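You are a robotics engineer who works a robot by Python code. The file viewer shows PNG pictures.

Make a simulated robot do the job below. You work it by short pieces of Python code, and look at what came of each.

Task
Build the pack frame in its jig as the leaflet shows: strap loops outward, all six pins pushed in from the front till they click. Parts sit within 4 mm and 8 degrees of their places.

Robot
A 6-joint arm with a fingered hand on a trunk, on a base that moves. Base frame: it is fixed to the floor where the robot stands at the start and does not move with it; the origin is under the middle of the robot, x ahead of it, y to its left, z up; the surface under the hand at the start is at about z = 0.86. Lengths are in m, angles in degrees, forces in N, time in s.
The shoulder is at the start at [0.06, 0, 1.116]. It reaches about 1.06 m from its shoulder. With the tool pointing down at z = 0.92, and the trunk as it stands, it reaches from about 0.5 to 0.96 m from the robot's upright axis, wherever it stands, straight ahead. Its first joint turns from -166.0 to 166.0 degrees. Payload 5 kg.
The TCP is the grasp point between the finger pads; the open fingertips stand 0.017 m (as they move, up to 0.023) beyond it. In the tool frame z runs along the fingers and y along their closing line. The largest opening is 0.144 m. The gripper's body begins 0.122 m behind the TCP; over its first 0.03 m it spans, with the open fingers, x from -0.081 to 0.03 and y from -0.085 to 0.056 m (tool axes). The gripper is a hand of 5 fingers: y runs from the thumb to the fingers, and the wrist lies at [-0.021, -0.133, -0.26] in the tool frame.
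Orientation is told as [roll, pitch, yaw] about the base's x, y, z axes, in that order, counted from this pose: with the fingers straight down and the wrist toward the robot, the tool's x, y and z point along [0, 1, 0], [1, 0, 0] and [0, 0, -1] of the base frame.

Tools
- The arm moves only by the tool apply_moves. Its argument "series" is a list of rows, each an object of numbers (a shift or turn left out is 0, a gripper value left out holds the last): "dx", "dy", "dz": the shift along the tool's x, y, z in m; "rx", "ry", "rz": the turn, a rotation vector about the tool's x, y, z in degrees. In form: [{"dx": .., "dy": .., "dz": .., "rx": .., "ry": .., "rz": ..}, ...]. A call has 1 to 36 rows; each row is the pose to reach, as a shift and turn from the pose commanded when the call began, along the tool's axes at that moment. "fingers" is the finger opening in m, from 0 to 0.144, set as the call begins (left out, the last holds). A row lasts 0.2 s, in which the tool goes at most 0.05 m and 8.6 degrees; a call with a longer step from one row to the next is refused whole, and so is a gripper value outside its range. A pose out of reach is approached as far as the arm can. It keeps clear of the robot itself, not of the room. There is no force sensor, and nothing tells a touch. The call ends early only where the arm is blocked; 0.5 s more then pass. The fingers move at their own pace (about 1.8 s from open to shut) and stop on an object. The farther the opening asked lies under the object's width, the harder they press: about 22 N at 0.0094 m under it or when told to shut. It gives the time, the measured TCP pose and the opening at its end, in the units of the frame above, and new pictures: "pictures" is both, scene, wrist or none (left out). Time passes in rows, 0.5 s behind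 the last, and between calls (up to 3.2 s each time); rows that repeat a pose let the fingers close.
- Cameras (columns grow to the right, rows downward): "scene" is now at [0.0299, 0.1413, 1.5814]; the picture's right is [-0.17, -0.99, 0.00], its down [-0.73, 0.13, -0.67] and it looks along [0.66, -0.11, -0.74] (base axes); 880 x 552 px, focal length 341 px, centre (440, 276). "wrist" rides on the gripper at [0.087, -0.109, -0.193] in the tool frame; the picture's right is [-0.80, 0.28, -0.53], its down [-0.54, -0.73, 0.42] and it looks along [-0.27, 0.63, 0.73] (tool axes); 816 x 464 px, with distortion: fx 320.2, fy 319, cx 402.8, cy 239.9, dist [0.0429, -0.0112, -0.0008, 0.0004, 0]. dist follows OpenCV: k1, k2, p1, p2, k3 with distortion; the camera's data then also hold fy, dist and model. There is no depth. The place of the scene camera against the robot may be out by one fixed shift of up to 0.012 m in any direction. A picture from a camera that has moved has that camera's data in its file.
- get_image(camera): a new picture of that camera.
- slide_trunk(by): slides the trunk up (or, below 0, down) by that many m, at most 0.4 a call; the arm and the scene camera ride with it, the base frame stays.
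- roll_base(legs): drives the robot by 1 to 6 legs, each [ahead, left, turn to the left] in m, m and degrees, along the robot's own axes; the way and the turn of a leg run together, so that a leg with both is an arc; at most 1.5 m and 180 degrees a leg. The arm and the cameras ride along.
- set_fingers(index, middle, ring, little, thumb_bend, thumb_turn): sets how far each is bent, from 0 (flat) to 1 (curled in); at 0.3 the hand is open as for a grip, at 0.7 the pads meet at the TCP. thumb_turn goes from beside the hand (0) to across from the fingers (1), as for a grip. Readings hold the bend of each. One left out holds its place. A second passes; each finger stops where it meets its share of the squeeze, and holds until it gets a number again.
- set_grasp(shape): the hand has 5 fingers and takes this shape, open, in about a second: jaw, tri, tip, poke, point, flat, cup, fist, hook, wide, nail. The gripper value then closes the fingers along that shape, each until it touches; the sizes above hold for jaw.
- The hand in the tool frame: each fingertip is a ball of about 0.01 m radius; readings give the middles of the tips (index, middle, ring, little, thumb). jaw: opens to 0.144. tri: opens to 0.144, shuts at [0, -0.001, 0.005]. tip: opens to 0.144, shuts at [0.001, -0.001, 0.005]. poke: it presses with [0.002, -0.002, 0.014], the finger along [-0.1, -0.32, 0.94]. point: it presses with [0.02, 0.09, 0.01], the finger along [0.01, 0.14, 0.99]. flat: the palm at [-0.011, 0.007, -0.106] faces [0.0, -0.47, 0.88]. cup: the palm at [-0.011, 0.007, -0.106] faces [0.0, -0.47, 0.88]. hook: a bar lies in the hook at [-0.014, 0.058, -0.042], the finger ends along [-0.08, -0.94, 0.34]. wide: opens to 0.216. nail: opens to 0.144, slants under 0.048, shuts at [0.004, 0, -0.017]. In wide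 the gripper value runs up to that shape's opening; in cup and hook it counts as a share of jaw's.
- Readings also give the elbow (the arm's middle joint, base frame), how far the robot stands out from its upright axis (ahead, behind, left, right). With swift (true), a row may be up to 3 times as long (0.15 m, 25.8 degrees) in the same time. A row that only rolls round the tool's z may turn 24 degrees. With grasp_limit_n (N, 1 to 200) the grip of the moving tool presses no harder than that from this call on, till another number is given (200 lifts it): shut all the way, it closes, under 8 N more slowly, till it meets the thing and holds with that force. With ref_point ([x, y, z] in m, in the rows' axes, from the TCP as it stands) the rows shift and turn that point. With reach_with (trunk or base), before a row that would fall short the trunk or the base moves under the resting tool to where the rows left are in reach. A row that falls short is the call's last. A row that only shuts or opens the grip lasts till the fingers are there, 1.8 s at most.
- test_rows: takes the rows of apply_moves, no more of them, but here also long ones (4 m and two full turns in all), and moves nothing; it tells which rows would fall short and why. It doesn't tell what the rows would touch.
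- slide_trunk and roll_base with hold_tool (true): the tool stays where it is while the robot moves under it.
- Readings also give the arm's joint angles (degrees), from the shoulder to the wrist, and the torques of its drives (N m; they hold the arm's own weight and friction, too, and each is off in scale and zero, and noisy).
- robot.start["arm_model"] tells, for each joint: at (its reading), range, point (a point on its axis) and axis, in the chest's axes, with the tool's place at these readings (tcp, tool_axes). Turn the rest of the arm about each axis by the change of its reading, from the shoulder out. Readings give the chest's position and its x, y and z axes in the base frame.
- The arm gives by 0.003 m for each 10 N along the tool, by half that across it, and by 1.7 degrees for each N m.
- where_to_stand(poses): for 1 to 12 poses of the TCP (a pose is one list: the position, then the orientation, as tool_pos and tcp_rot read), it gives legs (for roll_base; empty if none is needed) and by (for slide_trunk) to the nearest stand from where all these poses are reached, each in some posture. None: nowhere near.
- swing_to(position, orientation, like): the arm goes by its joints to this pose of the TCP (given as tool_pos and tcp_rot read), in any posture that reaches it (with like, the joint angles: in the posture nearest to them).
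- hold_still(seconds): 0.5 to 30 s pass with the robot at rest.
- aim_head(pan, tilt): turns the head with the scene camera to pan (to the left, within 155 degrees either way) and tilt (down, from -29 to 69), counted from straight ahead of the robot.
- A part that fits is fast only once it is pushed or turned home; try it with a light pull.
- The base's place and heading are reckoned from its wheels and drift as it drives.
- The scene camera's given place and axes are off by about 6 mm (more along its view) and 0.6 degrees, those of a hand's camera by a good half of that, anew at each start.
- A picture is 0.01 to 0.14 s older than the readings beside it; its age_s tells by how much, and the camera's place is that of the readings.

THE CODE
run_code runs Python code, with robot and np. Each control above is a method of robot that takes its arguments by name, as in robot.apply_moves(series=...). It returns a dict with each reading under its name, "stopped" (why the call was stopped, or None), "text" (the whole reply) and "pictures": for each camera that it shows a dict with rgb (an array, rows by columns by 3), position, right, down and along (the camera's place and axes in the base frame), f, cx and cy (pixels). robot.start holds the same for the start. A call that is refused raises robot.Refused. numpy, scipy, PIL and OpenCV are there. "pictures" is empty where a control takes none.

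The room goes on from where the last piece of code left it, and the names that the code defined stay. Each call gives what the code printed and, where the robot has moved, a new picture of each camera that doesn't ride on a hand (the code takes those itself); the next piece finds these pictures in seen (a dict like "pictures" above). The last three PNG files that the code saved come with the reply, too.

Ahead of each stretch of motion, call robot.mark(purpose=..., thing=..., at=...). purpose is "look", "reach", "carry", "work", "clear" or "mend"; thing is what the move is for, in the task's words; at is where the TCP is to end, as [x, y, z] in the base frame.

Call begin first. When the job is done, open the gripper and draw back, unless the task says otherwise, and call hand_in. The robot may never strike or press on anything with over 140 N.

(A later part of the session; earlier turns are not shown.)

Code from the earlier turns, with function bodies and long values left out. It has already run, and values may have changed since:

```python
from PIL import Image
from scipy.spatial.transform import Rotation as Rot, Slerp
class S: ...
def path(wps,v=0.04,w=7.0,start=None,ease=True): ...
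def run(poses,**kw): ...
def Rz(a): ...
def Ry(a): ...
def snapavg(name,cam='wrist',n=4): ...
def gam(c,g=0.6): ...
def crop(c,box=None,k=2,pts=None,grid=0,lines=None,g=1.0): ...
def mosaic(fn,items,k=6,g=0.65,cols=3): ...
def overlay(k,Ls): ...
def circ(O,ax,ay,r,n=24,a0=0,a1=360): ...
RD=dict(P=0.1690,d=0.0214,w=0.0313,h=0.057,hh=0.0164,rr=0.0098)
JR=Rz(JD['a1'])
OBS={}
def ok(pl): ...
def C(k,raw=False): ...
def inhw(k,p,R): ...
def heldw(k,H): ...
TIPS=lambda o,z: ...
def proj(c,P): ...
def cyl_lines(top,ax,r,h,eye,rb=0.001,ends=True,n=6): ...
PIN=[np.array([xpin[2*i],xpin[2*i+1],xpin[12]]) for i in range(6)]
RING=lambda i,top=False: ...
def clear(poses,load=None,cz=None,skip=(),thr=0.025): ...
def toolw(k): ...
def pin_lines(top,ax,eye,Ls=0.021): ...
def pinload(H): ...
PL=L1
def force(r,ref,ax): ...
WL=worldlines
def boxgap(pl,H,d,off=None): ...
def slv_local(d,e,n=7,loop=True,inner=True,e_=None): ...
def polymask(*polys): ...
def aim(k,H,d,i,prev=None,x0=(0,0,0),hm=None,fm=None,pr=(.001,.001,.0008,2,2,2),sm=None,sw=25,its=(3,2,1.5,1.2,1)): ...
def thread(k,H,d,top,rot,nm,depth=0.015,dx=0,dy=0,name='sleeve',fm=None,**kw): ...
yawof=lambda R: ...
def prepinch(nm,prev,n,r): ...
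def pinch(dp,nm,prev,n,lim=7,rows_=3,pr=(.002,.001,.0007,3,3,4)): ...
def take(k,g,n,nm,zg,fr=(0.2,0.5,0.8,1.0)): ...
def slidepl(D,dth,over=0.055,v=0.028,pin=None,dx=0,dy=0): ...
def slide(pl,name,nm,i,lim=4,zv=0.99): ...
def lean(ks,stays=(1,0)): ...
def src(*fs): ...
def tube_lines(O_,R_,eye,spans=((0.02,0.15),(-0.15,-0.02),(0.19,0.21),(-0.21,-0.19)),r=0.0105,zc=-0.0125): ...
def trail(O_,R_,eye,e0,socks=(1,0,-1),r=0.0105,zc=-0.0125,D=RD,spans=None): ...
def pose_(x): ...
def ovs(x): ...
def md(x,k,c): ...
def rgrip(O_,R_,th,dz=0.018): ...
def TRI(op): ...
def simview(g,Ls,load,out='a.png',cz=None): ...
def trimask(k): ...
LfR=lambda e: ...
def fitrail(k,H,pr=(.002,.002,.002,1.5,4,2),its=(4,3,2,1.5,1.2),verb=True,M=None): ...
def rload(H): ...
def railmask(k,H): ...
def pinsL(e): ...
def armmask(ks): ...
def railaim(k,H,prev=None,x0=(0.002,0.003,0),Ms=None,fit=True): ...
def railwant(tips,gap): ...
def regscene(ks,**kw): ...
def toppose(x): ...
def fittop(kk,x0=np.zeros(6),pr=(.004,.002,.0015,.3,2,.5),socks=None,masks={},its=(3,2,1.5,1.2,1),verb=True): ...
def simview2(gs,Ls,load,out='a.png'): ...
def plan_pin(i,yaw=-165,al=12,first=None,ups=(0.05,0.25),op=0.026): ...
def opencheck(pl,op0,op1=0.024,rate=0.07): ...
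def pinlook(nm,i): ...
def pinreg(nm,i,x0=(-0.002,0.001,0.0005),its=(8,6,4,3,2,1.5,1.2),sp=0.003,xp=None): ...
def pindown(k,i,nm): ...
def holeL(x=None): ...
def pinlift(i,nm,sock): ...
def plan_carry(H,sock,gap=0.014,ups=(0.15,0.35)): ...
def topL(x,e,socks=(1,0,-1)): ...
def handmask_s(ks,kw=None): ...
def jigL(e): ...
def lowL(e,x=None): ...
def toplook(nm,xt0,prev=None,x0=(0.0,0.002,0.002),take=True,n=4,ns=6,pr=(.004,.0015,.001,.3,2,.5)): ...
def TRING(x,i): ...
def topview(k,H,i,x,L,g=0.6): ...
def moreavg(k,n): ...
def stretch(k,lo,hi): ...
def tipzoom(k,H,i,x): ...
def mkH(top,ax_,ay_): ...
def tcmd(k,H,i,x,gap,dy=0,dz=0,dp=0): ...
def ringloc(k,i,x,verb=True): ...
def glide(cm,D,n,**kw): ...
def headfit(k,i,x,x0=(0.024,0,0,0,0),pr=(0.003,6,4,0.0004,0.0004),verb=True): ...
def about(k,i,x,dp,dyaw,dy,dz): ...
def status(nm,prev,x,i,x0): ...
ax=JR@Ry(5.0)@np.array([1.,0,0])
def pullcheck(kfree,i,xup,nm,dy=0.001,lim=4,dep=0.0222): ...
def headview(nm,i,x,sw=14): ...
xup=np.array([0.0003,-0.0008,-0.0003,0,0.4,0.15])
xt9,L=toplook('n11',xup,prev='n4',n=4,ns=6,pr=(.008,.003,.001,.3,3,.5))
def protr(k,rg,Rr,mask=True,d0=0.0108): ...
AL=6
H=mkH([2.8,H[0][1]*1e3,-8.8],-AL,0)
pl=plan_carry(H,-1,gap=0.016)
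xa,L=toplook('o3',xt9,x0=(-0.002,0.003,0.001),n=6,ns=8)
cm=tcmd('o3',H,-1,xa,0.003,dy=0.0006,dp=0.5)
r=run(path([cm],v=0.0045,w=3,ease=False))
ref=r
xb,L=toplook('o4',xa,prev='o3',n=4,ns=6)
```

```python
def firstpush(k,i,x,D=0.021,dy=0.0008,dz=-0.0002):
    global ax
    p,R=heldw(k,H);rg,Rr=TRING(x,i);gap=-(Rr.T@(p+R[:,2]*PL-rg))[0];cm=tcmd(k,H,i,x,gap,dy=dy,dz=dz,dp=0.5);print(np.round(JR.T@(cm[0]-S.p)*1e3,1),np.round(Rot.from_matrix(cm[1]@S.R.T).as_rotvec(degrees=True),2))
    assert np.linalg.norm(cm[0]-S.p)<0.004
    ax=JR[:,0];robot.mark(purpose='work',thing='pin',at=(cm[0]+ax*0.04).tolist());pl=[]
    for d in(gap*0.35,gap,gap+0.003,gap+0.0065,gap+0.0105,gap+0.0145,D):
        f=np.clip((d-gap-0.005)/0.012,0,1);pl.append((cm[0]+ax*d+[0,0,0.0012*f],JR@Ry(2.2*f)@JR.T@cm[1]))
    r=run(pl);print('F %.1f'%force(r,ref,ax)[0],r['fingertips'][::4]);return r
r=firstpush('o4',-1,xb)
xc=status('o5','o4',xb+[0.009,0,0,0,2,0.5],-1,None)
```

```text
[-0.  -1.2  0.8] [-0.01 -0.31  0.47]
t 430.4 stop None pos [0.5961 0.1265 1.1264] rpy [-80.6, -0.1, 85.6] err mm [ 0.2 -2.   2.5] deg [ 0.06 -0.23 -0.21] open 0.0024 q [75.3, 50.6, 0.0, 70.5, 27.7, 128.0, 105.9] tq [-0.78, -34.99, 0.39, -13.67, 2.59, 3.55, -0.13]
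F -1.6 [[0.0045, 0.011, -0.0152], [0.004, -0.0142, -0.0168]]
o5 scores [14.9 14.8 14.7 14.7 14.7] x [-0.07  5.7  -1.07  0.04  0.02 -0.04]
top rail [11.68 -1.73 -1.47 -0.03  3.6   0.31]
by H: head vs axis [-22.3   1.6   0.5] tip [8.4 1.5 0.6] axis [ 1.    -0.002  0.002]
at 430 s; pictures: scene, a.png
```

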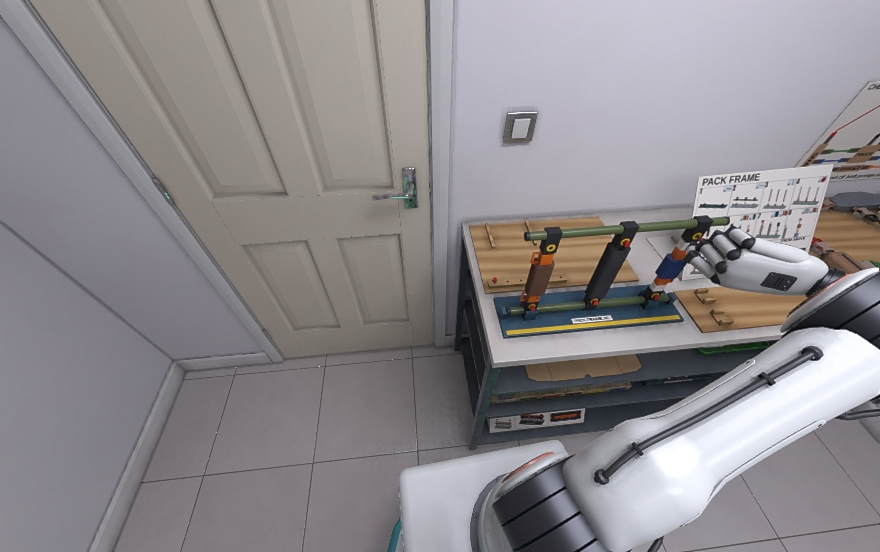

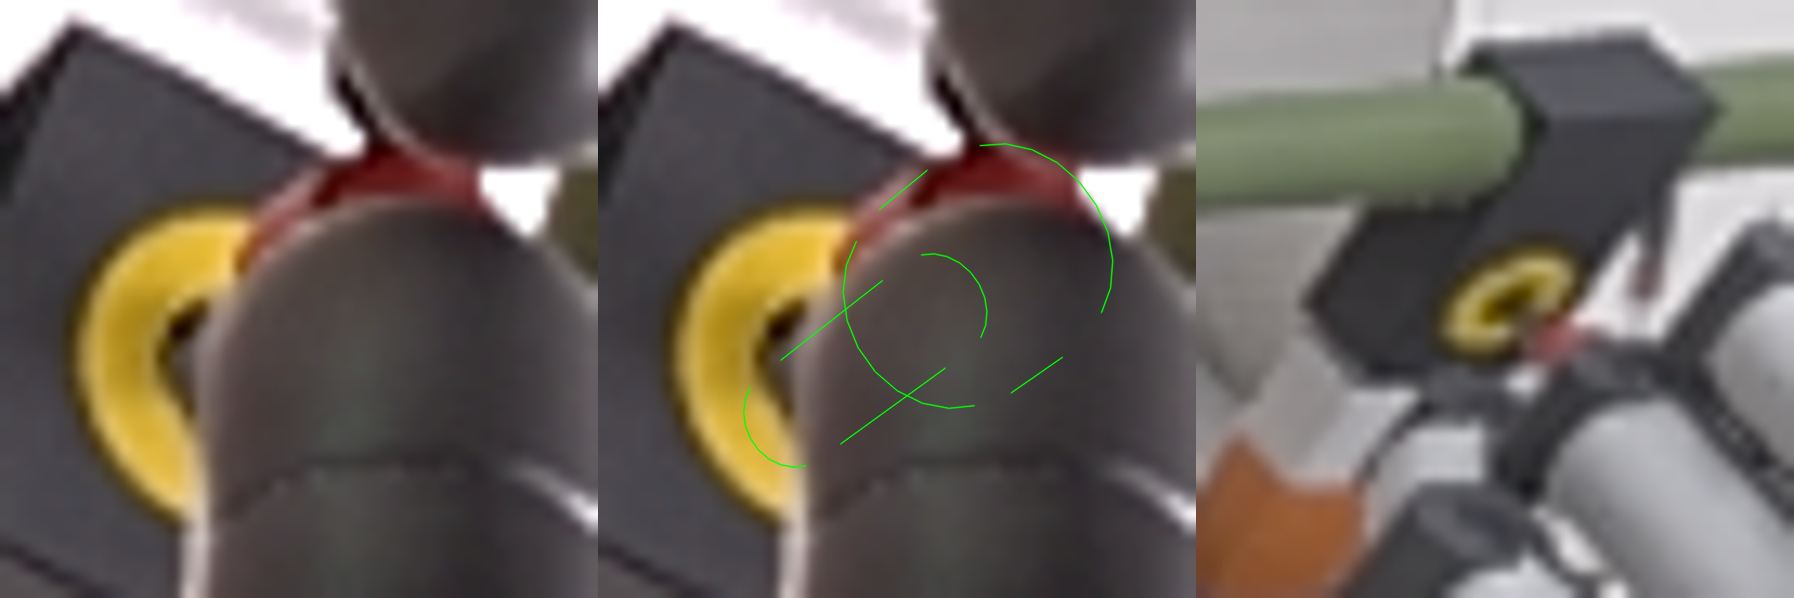

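```python
ax=JR@Ry(4.0)@np.array([1.,0,0])
cm=about('o5',-1,xc,1.2,0.4,-0.0005,0.0)
r=glide(cm,0.016,5,fingers=0.0,grasp_limit_n=18);print('F %.1f'%force(r,ref,ax)[0],r['fingertips'][::4])
xd=status('o6','o5',xc+[0.005,-0.001,0,0,1,0.2],-1,None)
```

```text
t 431.6 stop None pos [0.6113 0.1238 1.1261] rpy [-79.4, 0.2, 85.8] err mm [-0.5 -2.8  3. ] deg [-0.24 -0.21 -0.41] open 0.0013 q [74.1, 51.0, 0.0, 68.9, 28.8, 126.0, 108.8] tq [-3.58, -35.0, -0.07, -14.98, 3.08, 3.72, -0.06]
F 3.6 [[0.0045, 0.011, -0.0152], [0.004, -0.0142, -0.0168]]
o6 scores [14.4 13.9 13.8 13.7  9.4] x [1.01 5.64 0.13 0.1  0.05 0.05]
top rail [17.87 -2.96 -2.03  0.09  5.24  0.96]
by H: head vs axis [-14.7   2.8  -0.1] tip [16.   2.5  0.2] axis [ 1.    -0.01   0.009]
at 432 s; pictures: scene, a.png
```

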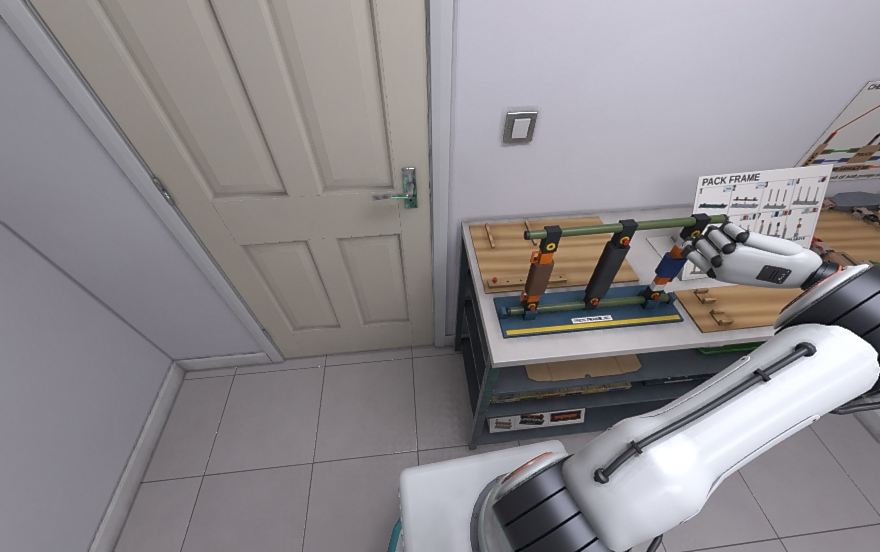

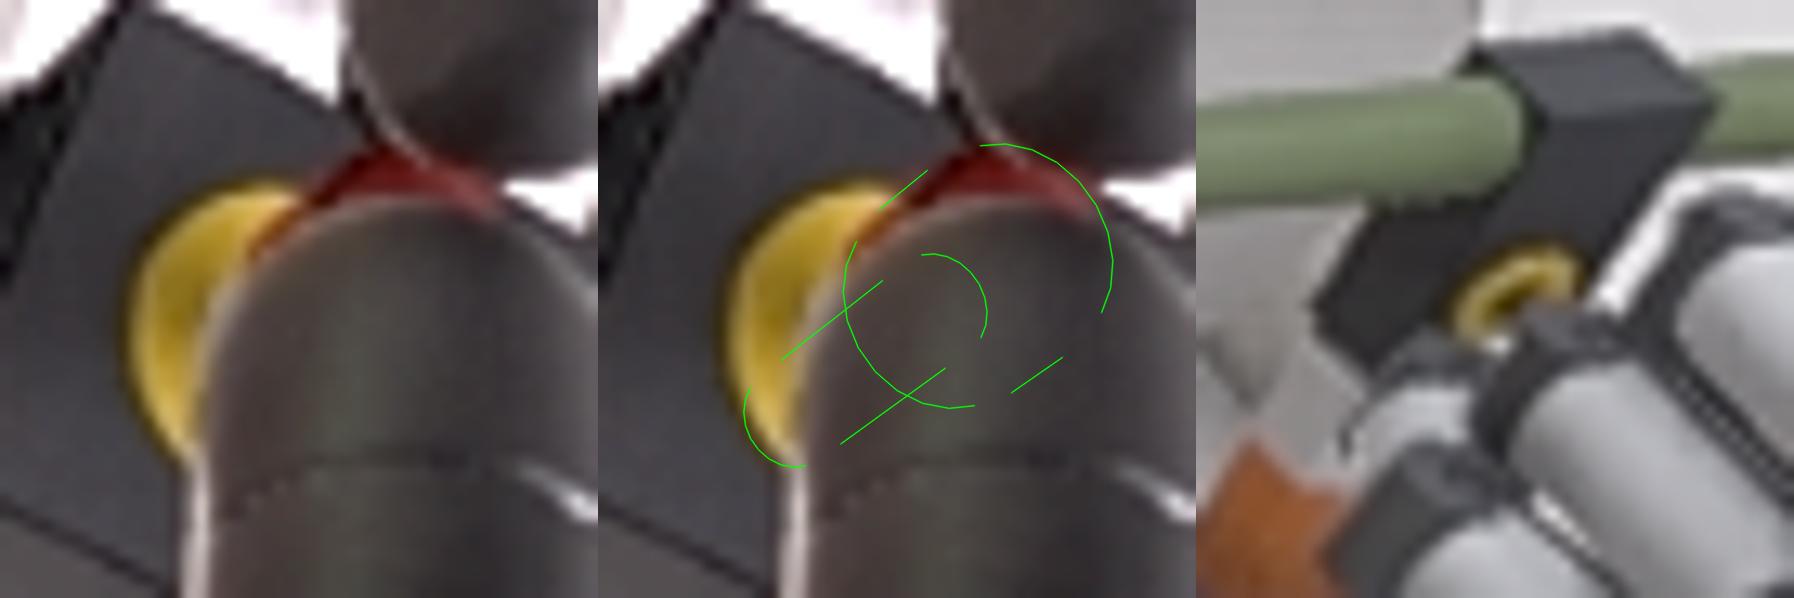

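```python
ax=JR@Rz(1)@Ry(5.3)@np.array([1.,0,0])
r=glide((S.p+JR@[0,-0.0014,0.0],S.R),0.0135,5,fingers=0.0,grasp_limit_n=20);print('F %.1f'%force(r,ref,ax)[0],r['fingertips'][::4])
xe=status('o7','o6',xd+[0.002,0,0,0,0.4,0.2],-1,None)
ims=[np.array(crop(stretch(s,0,110),(370,286,408,324),12)) for s in ('p8','r7','n10','o7')]
Image.fromarray(np.hstack(ims)).save('b.png')
```

```text
t 433.2 stop None pos [0.6187 0.1224 1.1262] rpy [-79.3, -0.1, 86.0] err mm [-6.4 -2.   4.3] deg [ 0.06 -0.13 -0.21] open 0.0045 q [73.3, 52.3, 0.0, 66.8, 29.4, 125.7, 110.1] tq [-8.71, -34.72, 0.17, -16.3, 4.42, 3.12, -0.35]
F 14.6 [[0.0046, 0.0109, -0.0157], [0.0032, -0.0152, -0.0181]]
o7 scores [12.2 10.5  9.5  9.5  7.5] x [ 2.31  4.96 -1.45  0.1   0.13  0.07]
top rail [21.82 -4.7  -3.22  0.15  6.12  0.49]
by H: head vs axis [-6.9  3.4 -0.7] tip [23.8  3.5 -0. ] axis [1.    0.003 0.022]
at 433 s; pictures: scene, a.png, b.png
```

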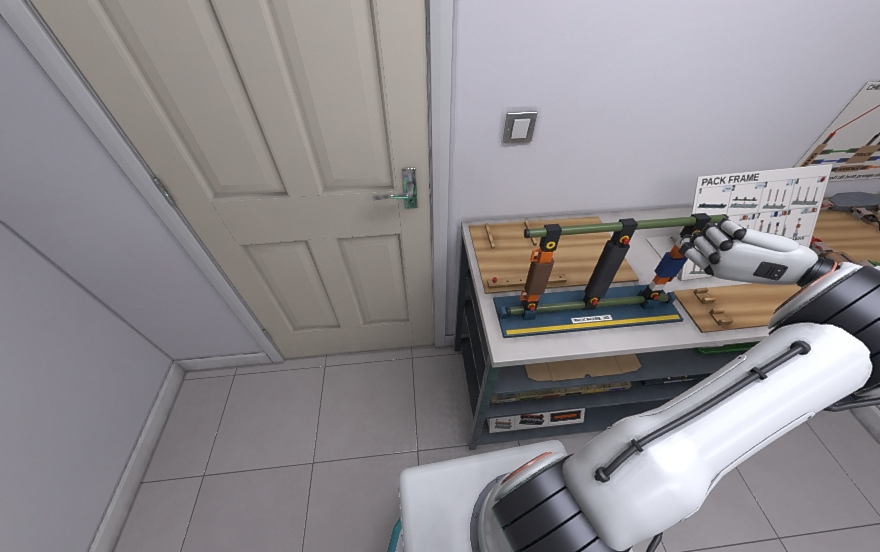

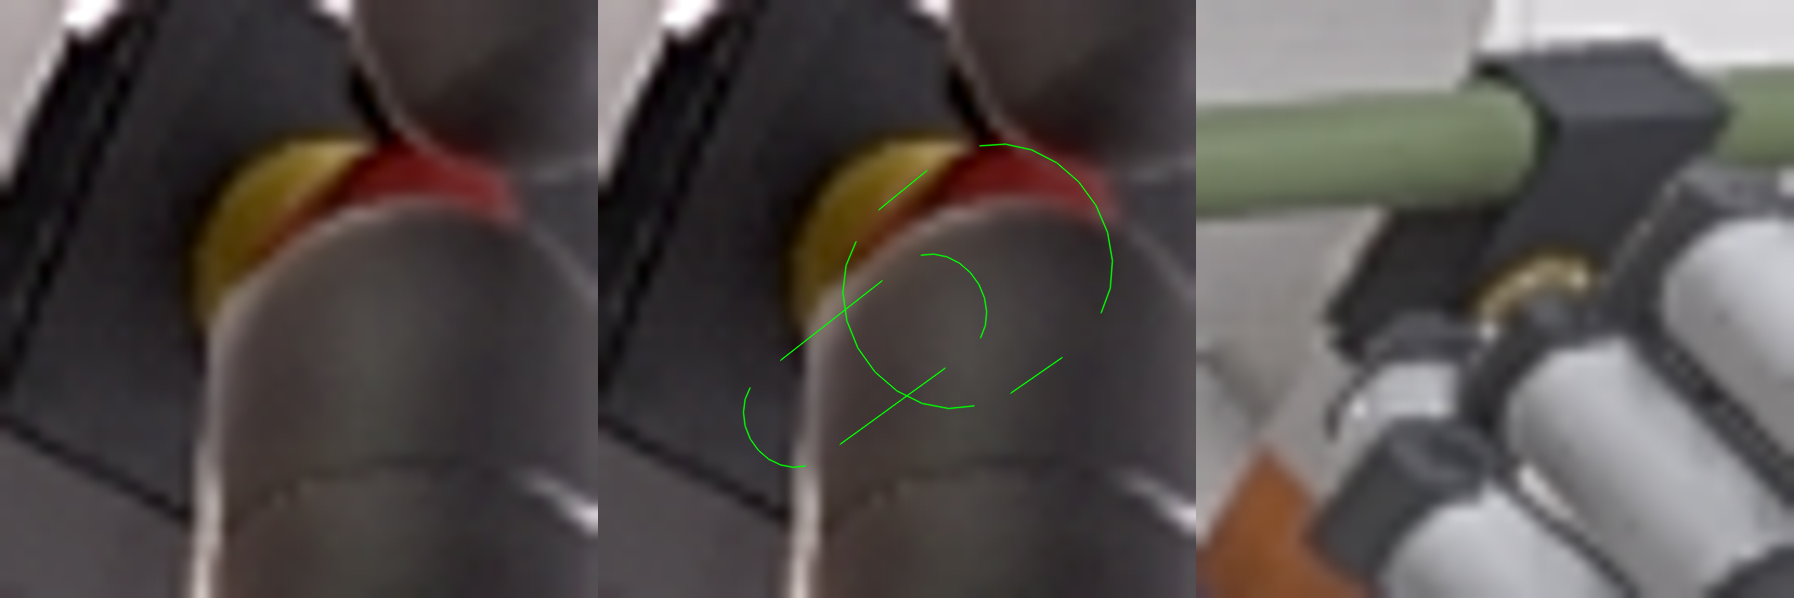

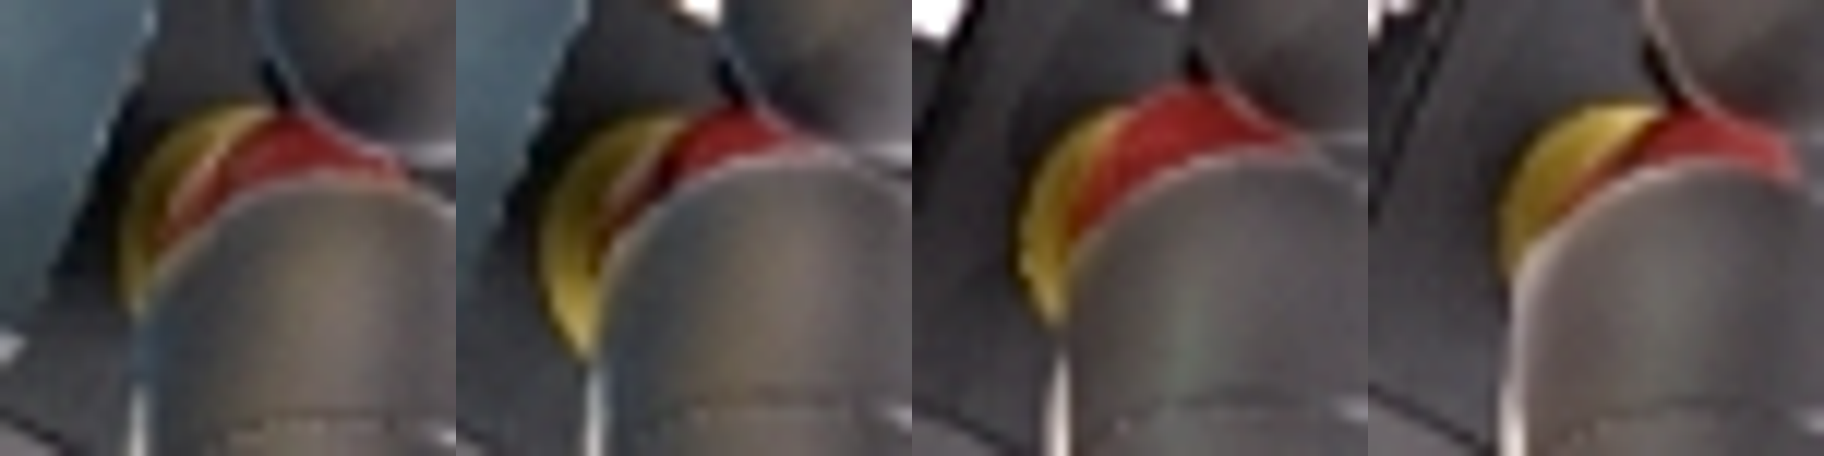

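```python
r=pullcheck('o4',-1,xup,'o8',dy=0.0014,dep=0.022)
xf,L=toplook('o8',xup,prev='o4',n=5,ns=6,pr=(.008,.003,.001,.3,3,.5));headview('o8',-1,xf)
ims=[]
for rg in (RING(0),TRING(xf,0)[0],RING(-1),TRING(xf,-1)[0]):
    u,v=proj(C('o8'),rg)[0];w=0.016*320/((rg-C('o8')['position'])@C('o8')['along']);Rr=JR if rg[2]<1 else TRING(xf,0)[1];w=int(w)+2
    Lh=cyl_lines(rg-Rr[:,0]*0.0108,Rr[:,0],0.0062,0.0102,C('o8')['position'])+[circ(rg-Rr[:,0]*0.0003,Rr[:,1],Rr[:,2],RD['rr'])]
    ims.append(np.array(crop(S.pics['o8'],(int(u)-w,int(v)-w,int(u)+w,int(v)+w),226/w,g=0.55,**overlay('o8',Lh)))[:448,:448])
Image.fromarray(np.hstack(ims)).save('b.png')
```

```text
to upright [-25.9   2.    0.8] [ 0.4 -3.7  0. ]
n 13 min margin 31 max dq 2 d 0.657..0.681 min q6 126 end [ 78.  50.  75.  24. 133.  97.]
t 436.1 stop None pos [0.5645 0.1287 1.1243] rpy [-84.6, 0.2, 85.3] err mm [ 0.9 -2.6  1.6] deg [-0.22 -0.19 -0.39] open 0.0002 q [78.4, 50.0, 0.0, 74.7, 25.0, 132.5, 96.7] tq [-1.88, -34.05, 0.27, -14.54, 2.27, 3.84, 0.01]
[[0.0049, 0.0071, -0.0168], [0.0036, -0.0118, -0.0183]] F -0.3
o8 scores [16.9 16.7 16.7 16.7 16.5] x [-1.08  5.11 -0.48 -0.06  0.01  0.11]
top rail [ 0.86 -0.27 -0.83 -0.03  1.03  0.02]
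at 436 s; pictures: scene, a.png, b.png
```

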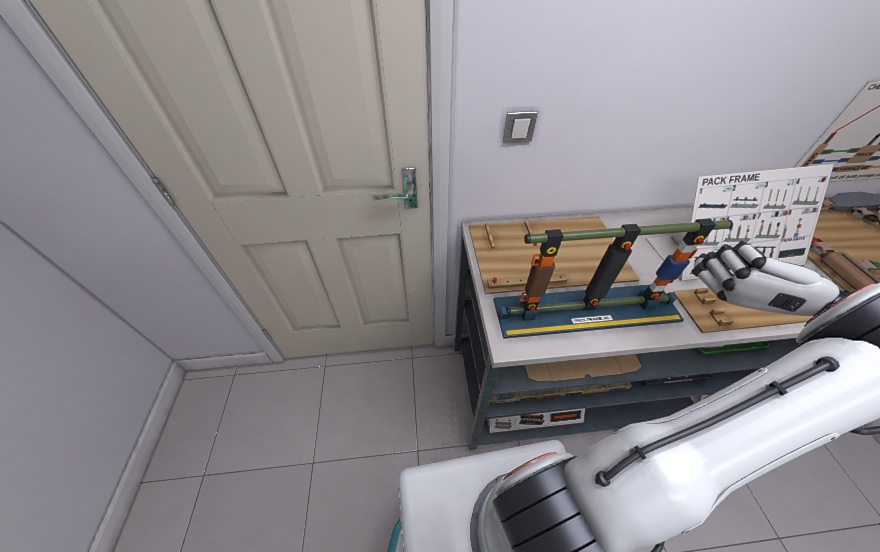

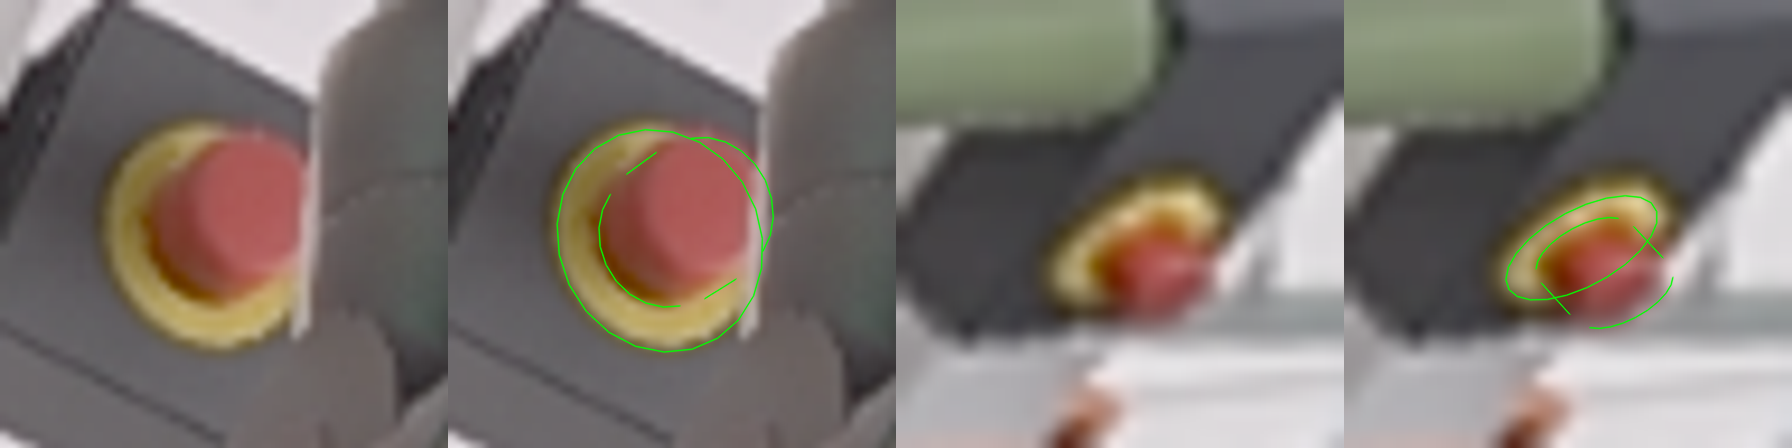

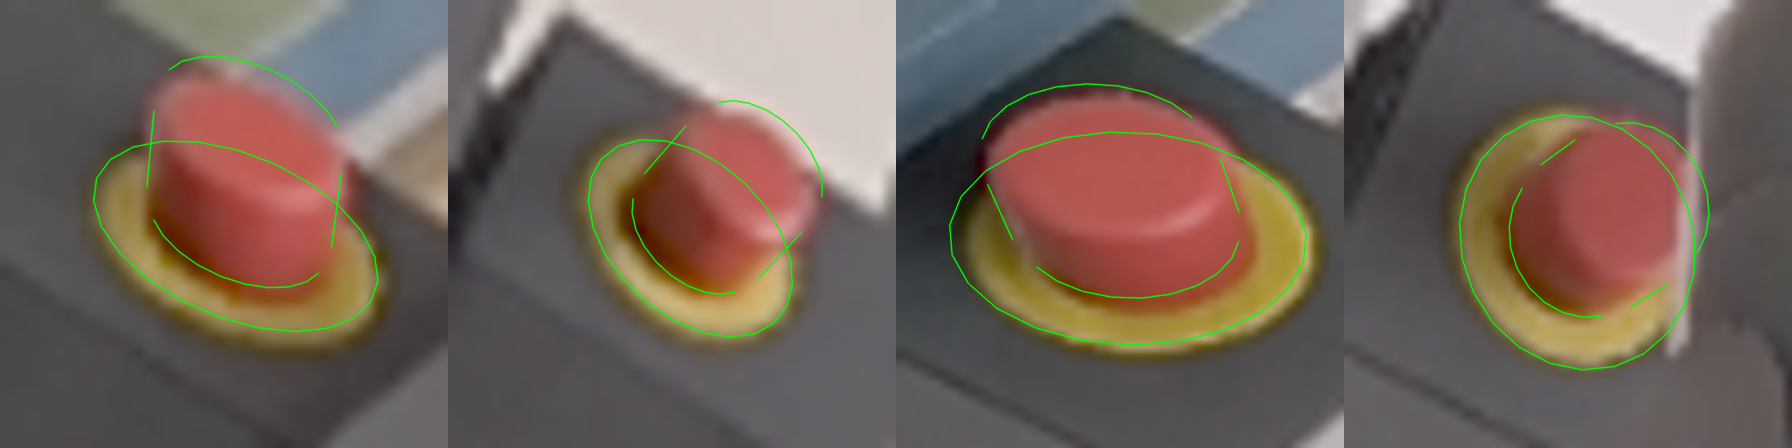

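```python
OBS['thead-1']=(TRING(np.zeros(6),-1)[0]-JR[:,0]*0.005,JR,np.array([0.006,0.007,0.007]));S.obsver+=1
pl,gp,mg=plan_pin(0,al=AL,ups=(0.15,0.35));print(mg);print(np.round([x[0] for x in pl],3)[::2])
assert mg>0.005 and clear(pl[:-3],TIPS(0.026,-0.016),thr=0.0)>0.024 and ok(pl)
robot.mark(purpose='reach',thing='pin',at=gp[0].tolist())
r=run(pl,fingers=0.024,grasp_limit_n=10);print(r['fingertips'][::4])
snapavg('w1',n=3);pinreg('w1',0,(-0.003,0.0022,0.0015),its=(6,4,3,2,1.5,1.2))
```

```text
transit cost 0.27 viol 0.3 mm len 0.65 zmax 1.21
n 23 min margin 16 max dq 9 d 0.660..0.738 min q6 115 end [  4.  58.  62. -54. 115. 129.]
near {'pin0': '9 #37 @1.00', 'holder': '23 #37 @1.00'}
0.009379562848061466
[[0.561 0.14  1.131]
 [0.561 0.175 1.164]
 [0.579 0.208 1.188]
 [0.606 0.241 1.204]
 [0.64  0.274 1.212]
 [0.677 0.308 1.208]
 [0.715 0.345 1.191]
 [0.749 0.388 1.154]
 [0.768 0.435 1.093]
 [0.769 0.476 1.025]
 [0.757 0.512 0.955]
 [0.75  0.527 0.9  ]]
near {}
t 441.9 stop None pos [0.7528 0.5248 0.9011] rpy [6.3, 0.0, -165.2] err mm [ 3.1 -2.6  1.5] deg [-0.29 -0.08 -0.2 ] open 0.024 q [4.0, 58.1, 0.0, 61.7, -54.9, 115.4, 128.1] tq [-0.94, -36.14, -0.14, -13.89, -1.41, 1.39, -0.2]
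[[0.0031, 0.0231, -0.0145], [0.0026, -0.0241, -0.0175]]
w1 scores [17.  16.9 16.9 16.9 16.8] x [-3.96  1.55  0.24 -0.02  0.02 -0.13]
pin in tool [ 0.2 -1.9  4.2]
at 442 s; pictures: scene, a.png
```

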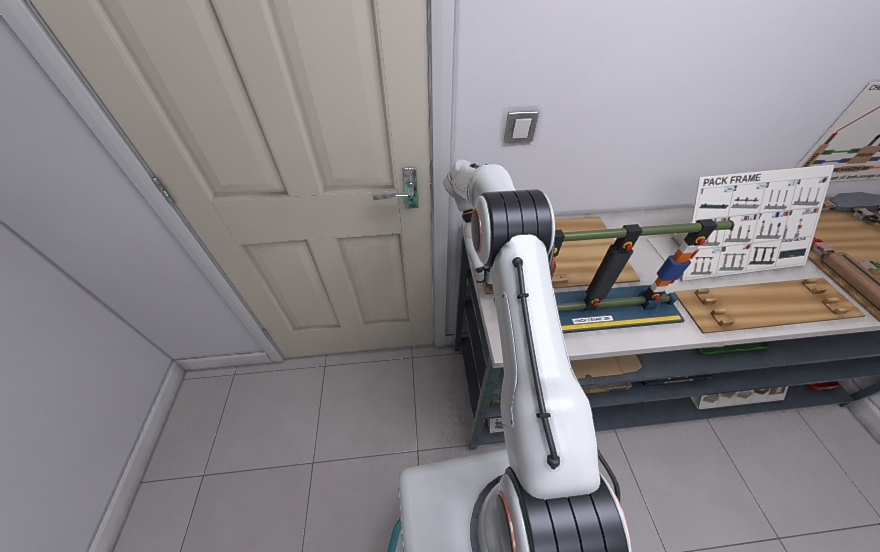

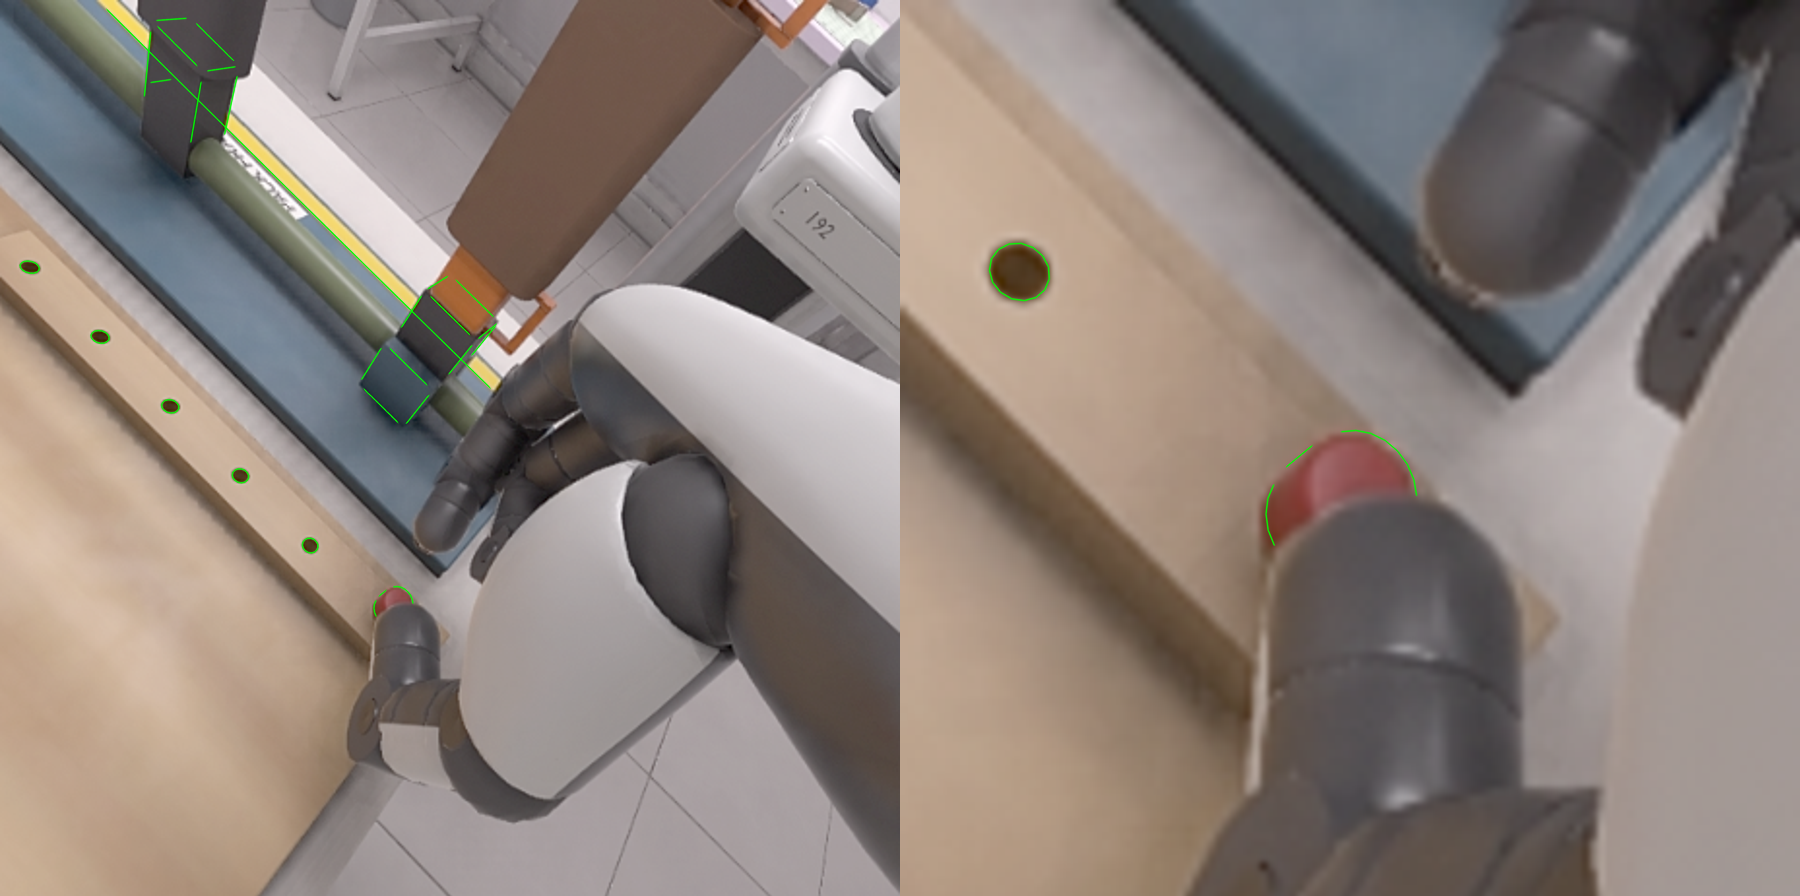

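```python
PINT=np.array([0.0026,-0.0025,-0.0087])
pindown('w1',0,'w2a')
h=inhw('w2a',PIN[0],np.eye(3))[0];e_=h-[0.0028,-0.0025,-0.0087];print(np.round(e_*1e3,1))
if np.abs(e_).max()<0.0022:
    d=toolw('w2a')[1]@(e_*[1.0,0.7,0.7]);p1=S.p+(d if np.abs(e_[0])>0.0005 or np.abs(e_).max()>0.0012 else 0)
    r=run([(p1,S.R),(p1,S.R)] if np.any(p1!=S.p) else [(p1,S.R)],fingers=0.0,grasp_limit_n=6);print(r['fingertips'][::4]);snapavg('w2b',n=2)
    mosaic('c.png',[(S.pics[s],(365,275,425,335)) for s in ('w2a','w2b','o2b')],k=7,g=0.6)
```

```text
move [ -0.8   0.7 -13.1]
t 443.4 stop None pos [0.7522 0.5249 0.8885] rpy [6.3, 0.0, -165.2] err mm [ 3.4 -3.2  2. ] deg [-0.29 -0.08 -0.2 ] open 0.024 q [4.0, 59.0, 0.0, 61.9, -54.0, 113.8, 129.3] tq [-1.04, -36.44, -0.37, -13.23, -1.34, 1.45, -0.23]
w2a scores [18.  17.9 17.9 17.8 17.8] x [-4.27  2.2   1.58 -0.05 -0.   -0.07]
pin in tool [ 1.5 -2.9 -8.1]
[-1.3 -0.4  0.6]
t 444.3 stop None pos [0.7506 0.5257 0.8889] rpy [6.3, 0.0, -165.2] err mm [ 1.9 -3.7  3. ] deg [-0.29 -0.08 -0.2 ] open 0.007 q [3.9, 58.8, 0.0, 62.2, -53.9, 113.6, 129.5] tq [-1.8, -35.44, -0.43, -14.55, -1.47, 1.51, -0.25]
[[0.0053, 0.0123, -0.0151], [0.0032, -0.016, -0.0179]]
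at 444 s; pictures: scene, a.png, c.png
```

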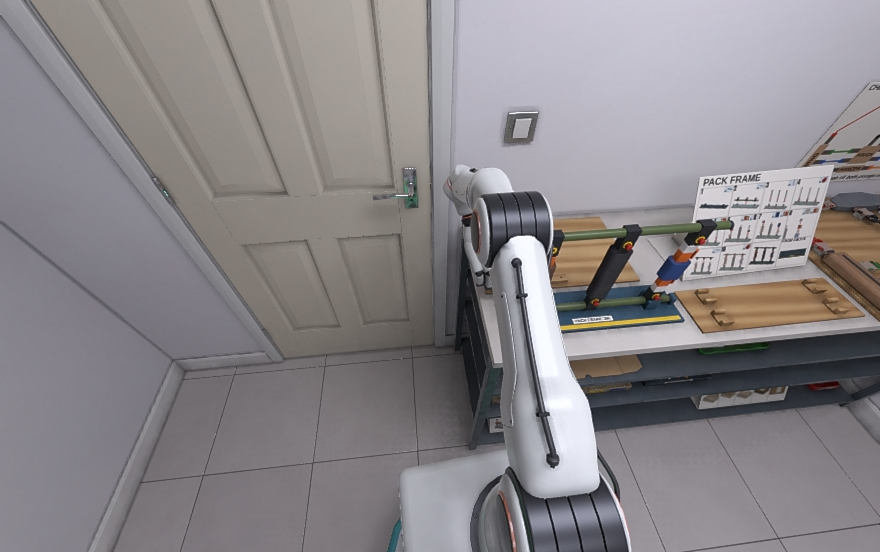

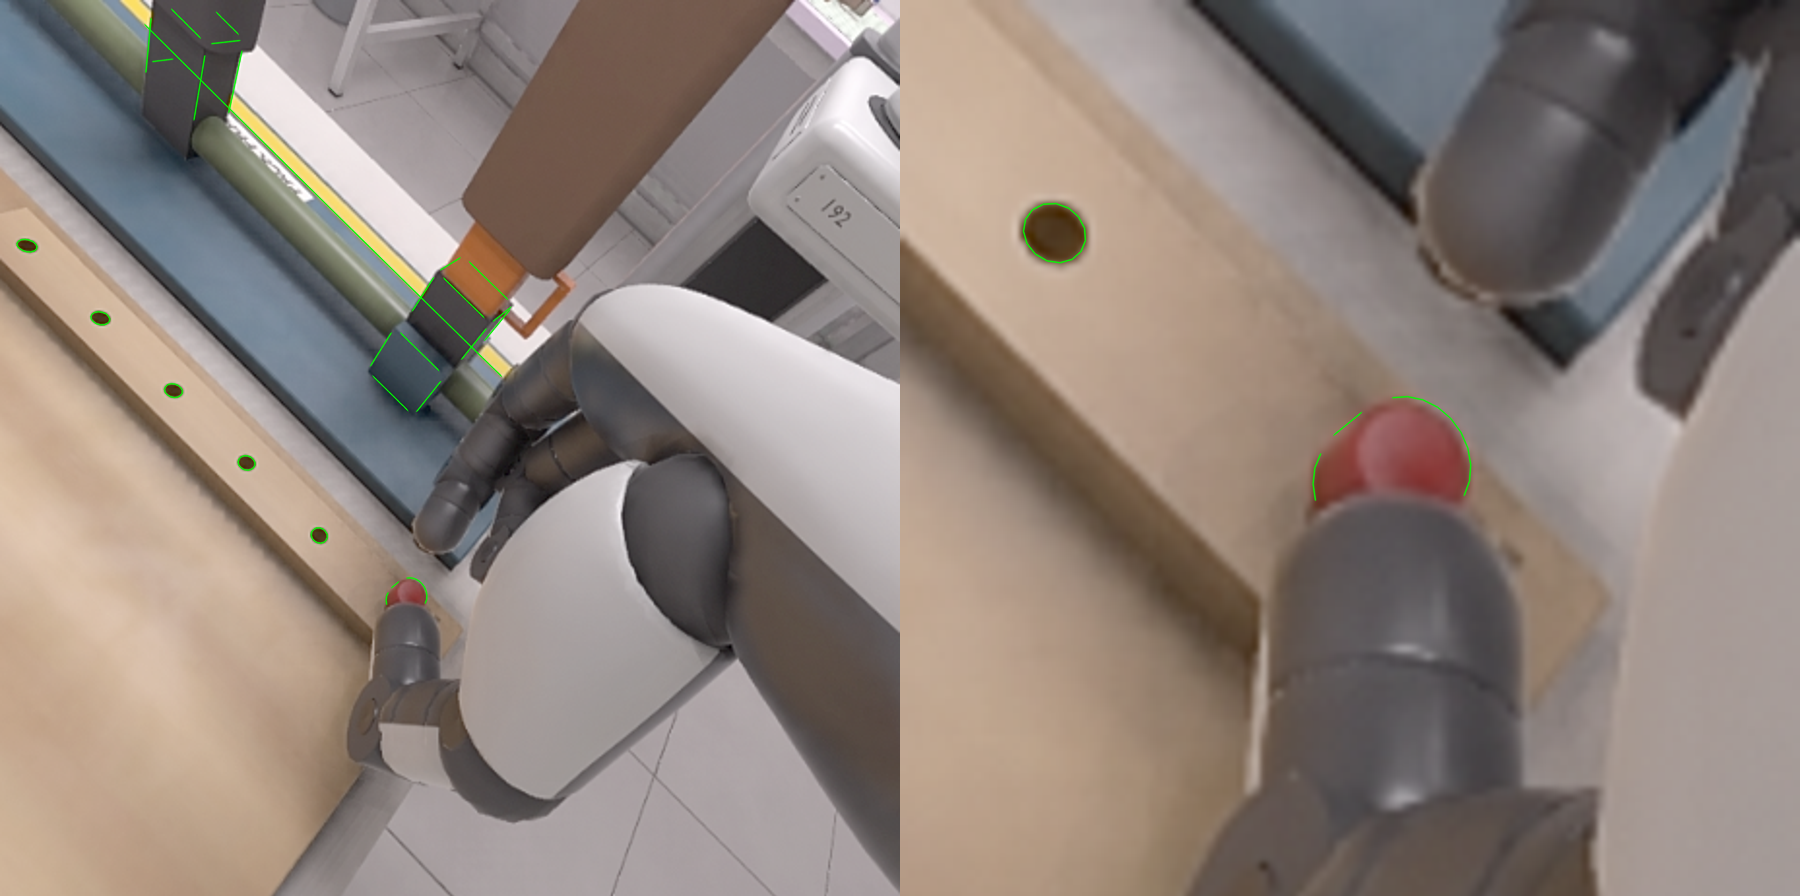

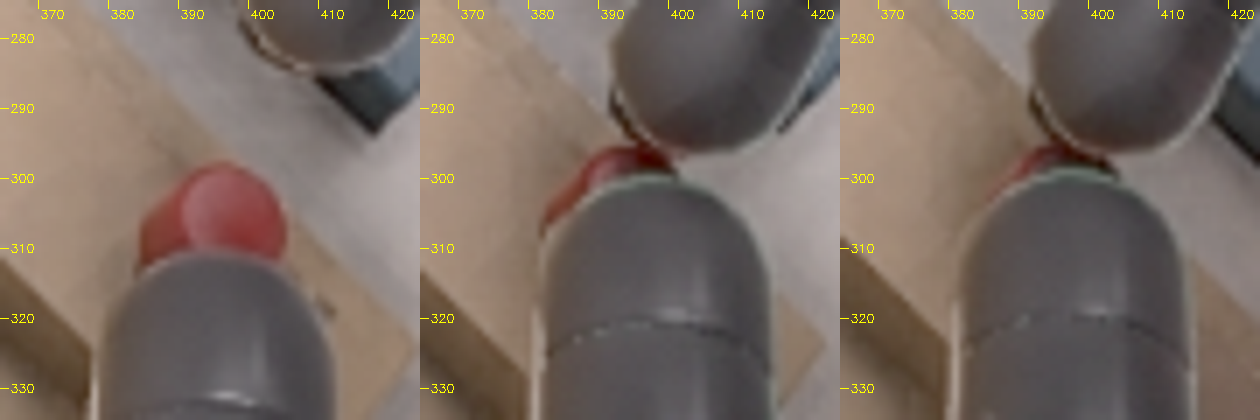

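```python
H=pinlift(0,'w2c',1);H=mkH([3.8,H[0][1]*1e3,-8.5],-AL,0)
p,R=heldw('w2c',H);a=crop(stretch('w2c',5,190),(366,284,412,330),15);b=crop(stretch('w2c',5,190),(366,284,412,330),15,**overlay('w2c',pin_lines(p,R[:,2],C('w2c')['position'])))
Image.fromarray(np.hstack([np.array(a),np.array(b)])).save('a.png')
pl=plan_carry(H,1,gap=0.016)
```

```text
t 445.8 stop None pos [0.7501 0.5268 0.9237] rpy [6.3, 0.0, -165.2] err mm [ 1.4 -2.6  1.8] deg [-0.29 -0.08 -0.2 ] open 0.0031 q [3.8, 55.8, 0.0, 62.4, -56.0, 117.6, 126.6] tq [-1.16, -35.48, -0.31, -14.3, -1.43, 1.54, -0.25]
[[ 0.0056  0.0105 -0.0163]
 [ 0.0034 -0.0166 -0.0179]]
transit cost 0.20 viol 0.2 mm len 0.51 zmax 1.22
n 22 min margin 16 max dq 9 d 0.331..0.730 min q6 108 end [ 63.  11. 140.  48. 108.  87.]
near {'stay1': '17 #40 @1.00', 'holder': '28 #40 @0.00', 'L2': '32 #14 @0.00', 'L3': '20 #40 @1.00', 'top': '22 #40 @1.00', 'tsock1': '12 #40 @1.00'}
0.011581315983546081 True
[[  0.75   0.53   0.94   3.86  54.65  61.88 -56.13 119.12 125.58]
 [  0.77   0.52   1.02   5.85  50.86  56.25 -58.7  128.77 118.36]
 [  0.78   0.52   1.09   9.74  47.7   49.35 -60.39 141.41 107.86]
 [  0.76   0.51   1.16  16.57  41.24  50.3  -53.   148.03 101.64]
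 [  0.73   0.51   1.2   24.51  32.26  61.14 -36.08 142.9  103.34]
 [  0.69   0.5    1.22  33.15  23.37  75.86 -19.   135.6  103.86]
 [  0.65   0.5    1.22  42.14  16.03  91.27  -4.81 130.23 101.09]
 [  0.61   0.49   1.22  50.96  10.68 106.17   6.91 126.6   96.64]
 [  0.58   0.49   1.2   58.9    7.4  120.07  17.65 123.14  92.39]
 [  0.57   0.48   1.17  64.56   5.99 132.69  30.16 117.39  90.17]
 [  0.58   0.47   1.14  64.72   8.31 141.31  45.44 109.32  88.49]]
at 446 s; pictures: scene, a.png
```

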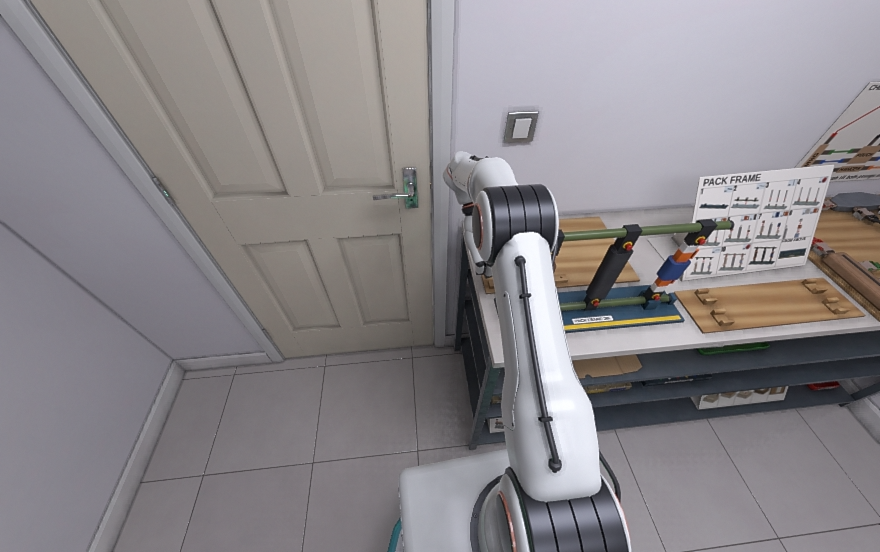

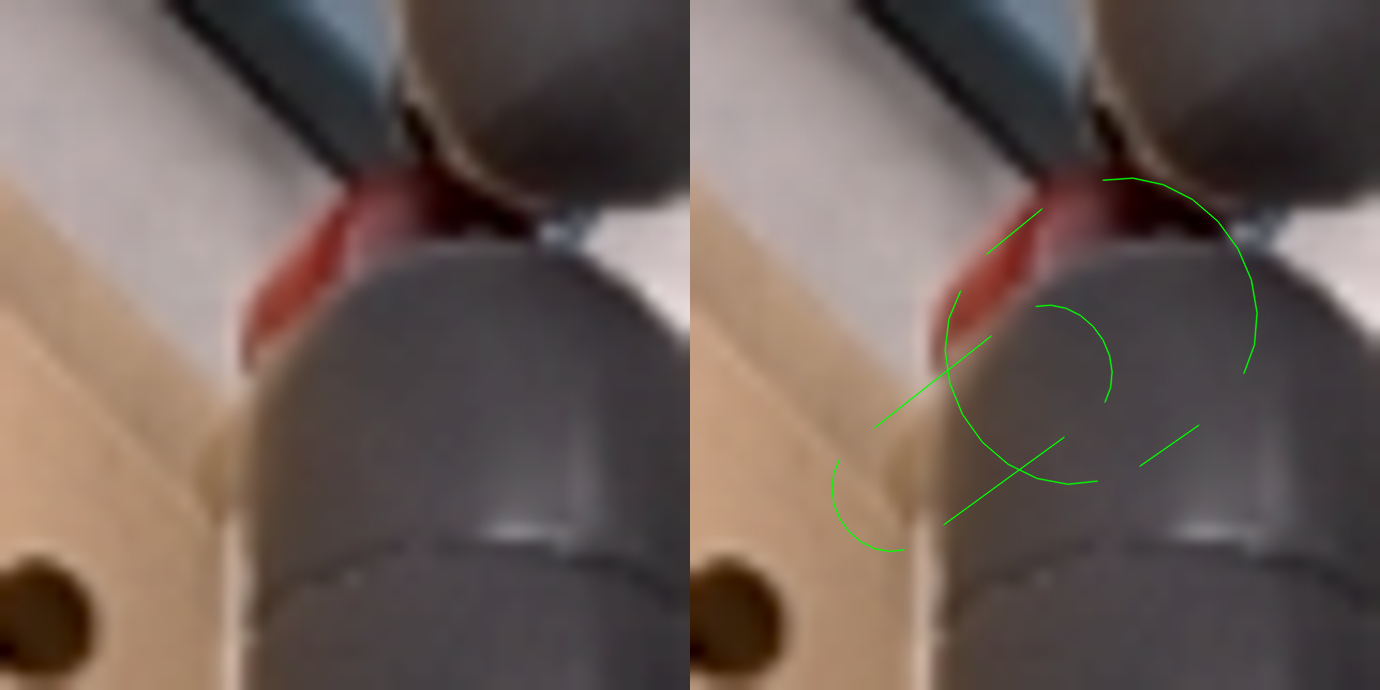

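```python
H=mkH([4.5,-2.2,-8.5],-9.3,0);pl=plan_carry(H,1,gap=0.016)
assert clear(pl[:-3],pinload(H),thr=0.0)>0.024 and ok(pl)
r=run(pl);print(r['fingertips'][::4]);ref=r
S.wsocks=(1,)
xa,L=toplook('w3',xf,x0=(-0.002,0.003,0.001),n=6,ns=8);tipzoom('w3',H,1,xa)
crop(gam(S.pics['w3'],0.6),(0,0,816,464),2.2,**overlay('w3',L['w3']+WL(C('w3')['position']))).save('b.png')
```

```text
transit cost 0.20 viol 0.3 mm len 0.51 zmax 1.23
n 21 min margin 16 max dq 10 d 0.334..0.732 min q6 105 end [ 62.   9. 140.  48. 105.  93.]
near {'stay1': '17 #40 @1.00', 'holder': '28 #40 @0.00', 'L2': '32 #14 @0.00', 'L3': '20 #40 @1.00', 'top': '22 #40 @1.00', 'tsock1': '12 #40 @1.00'}
0.011581315983546081 True
[[  0.75   0.53   0.94   4.08  55.1   61.01 -56.22 120.21 125.27]
 [  0.77   0.52   1.02   6.63  52.44  53.22 -59.53 132.84 118.03]
 [  0.78   0.51   1.1   10.34  48.73  47.17 -61.54 144.94 110.32]
 [  0.75   0.51   1.17  16.8   39.47  51.58 -51.65 146.71 109.77]
 [  0.71   0.5    1.21  25.5   27.23  66.43 -32.07 137.49 114.03]
 [  0.66   0.49   1.22  35.26  17.21  82.7  -15.09 129.85 113.17]
 [  0.62   0.49   1.22  45.18  10.28  98.16  -1.31 125.06 108.7 ]
 [  0.59   0.48   1.21  54.2    6.21 112.38  10.71 121.44 103.49]
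 [  0.57   0.48   1.18  61.37   4.33 125.47  22.88 117.16  99.15]
 [  0.57   0.48   1.16  65.21   3.76 137.58  37.94 110.44  96.43]
 [  0.59   0.47   1.12  62.31   9.22 139.97  48.22 104.71  93.37]]
near {}
t 451.1 stop None pos [0.5948 0.4733 1.1244] rpy [-80.8, 0.2, 85.5] err mm [4.8 0.5 2.2] deg [-0.21 -0.08  0.06] open 0.0031 q [61.9, 9.3, 0.0, 139.4, 48.6, 104.5, 93.8] tq [-1.22, -15.99, 0.2, -9.94, 1.61, 3.69, 0.09]
[[0.0056, 0.0105, -0.0163], [0.0034, -0.0166, -0.0179]]
w3 scores [16.2 16.1 16.1 16.1 16.1] x [-1.29  2.47 -0.38  0.03  0.01 -0.04]
top rail [ 0.69 -0.46 -1.35  0.14  0.66  0.14]
tip vs ring (back,left,up) mm [-12.6   2.8  -1.8] axis [ 1.    -0.002  0.011]
at 451 s; pictures: scene, a.png, b.png
```

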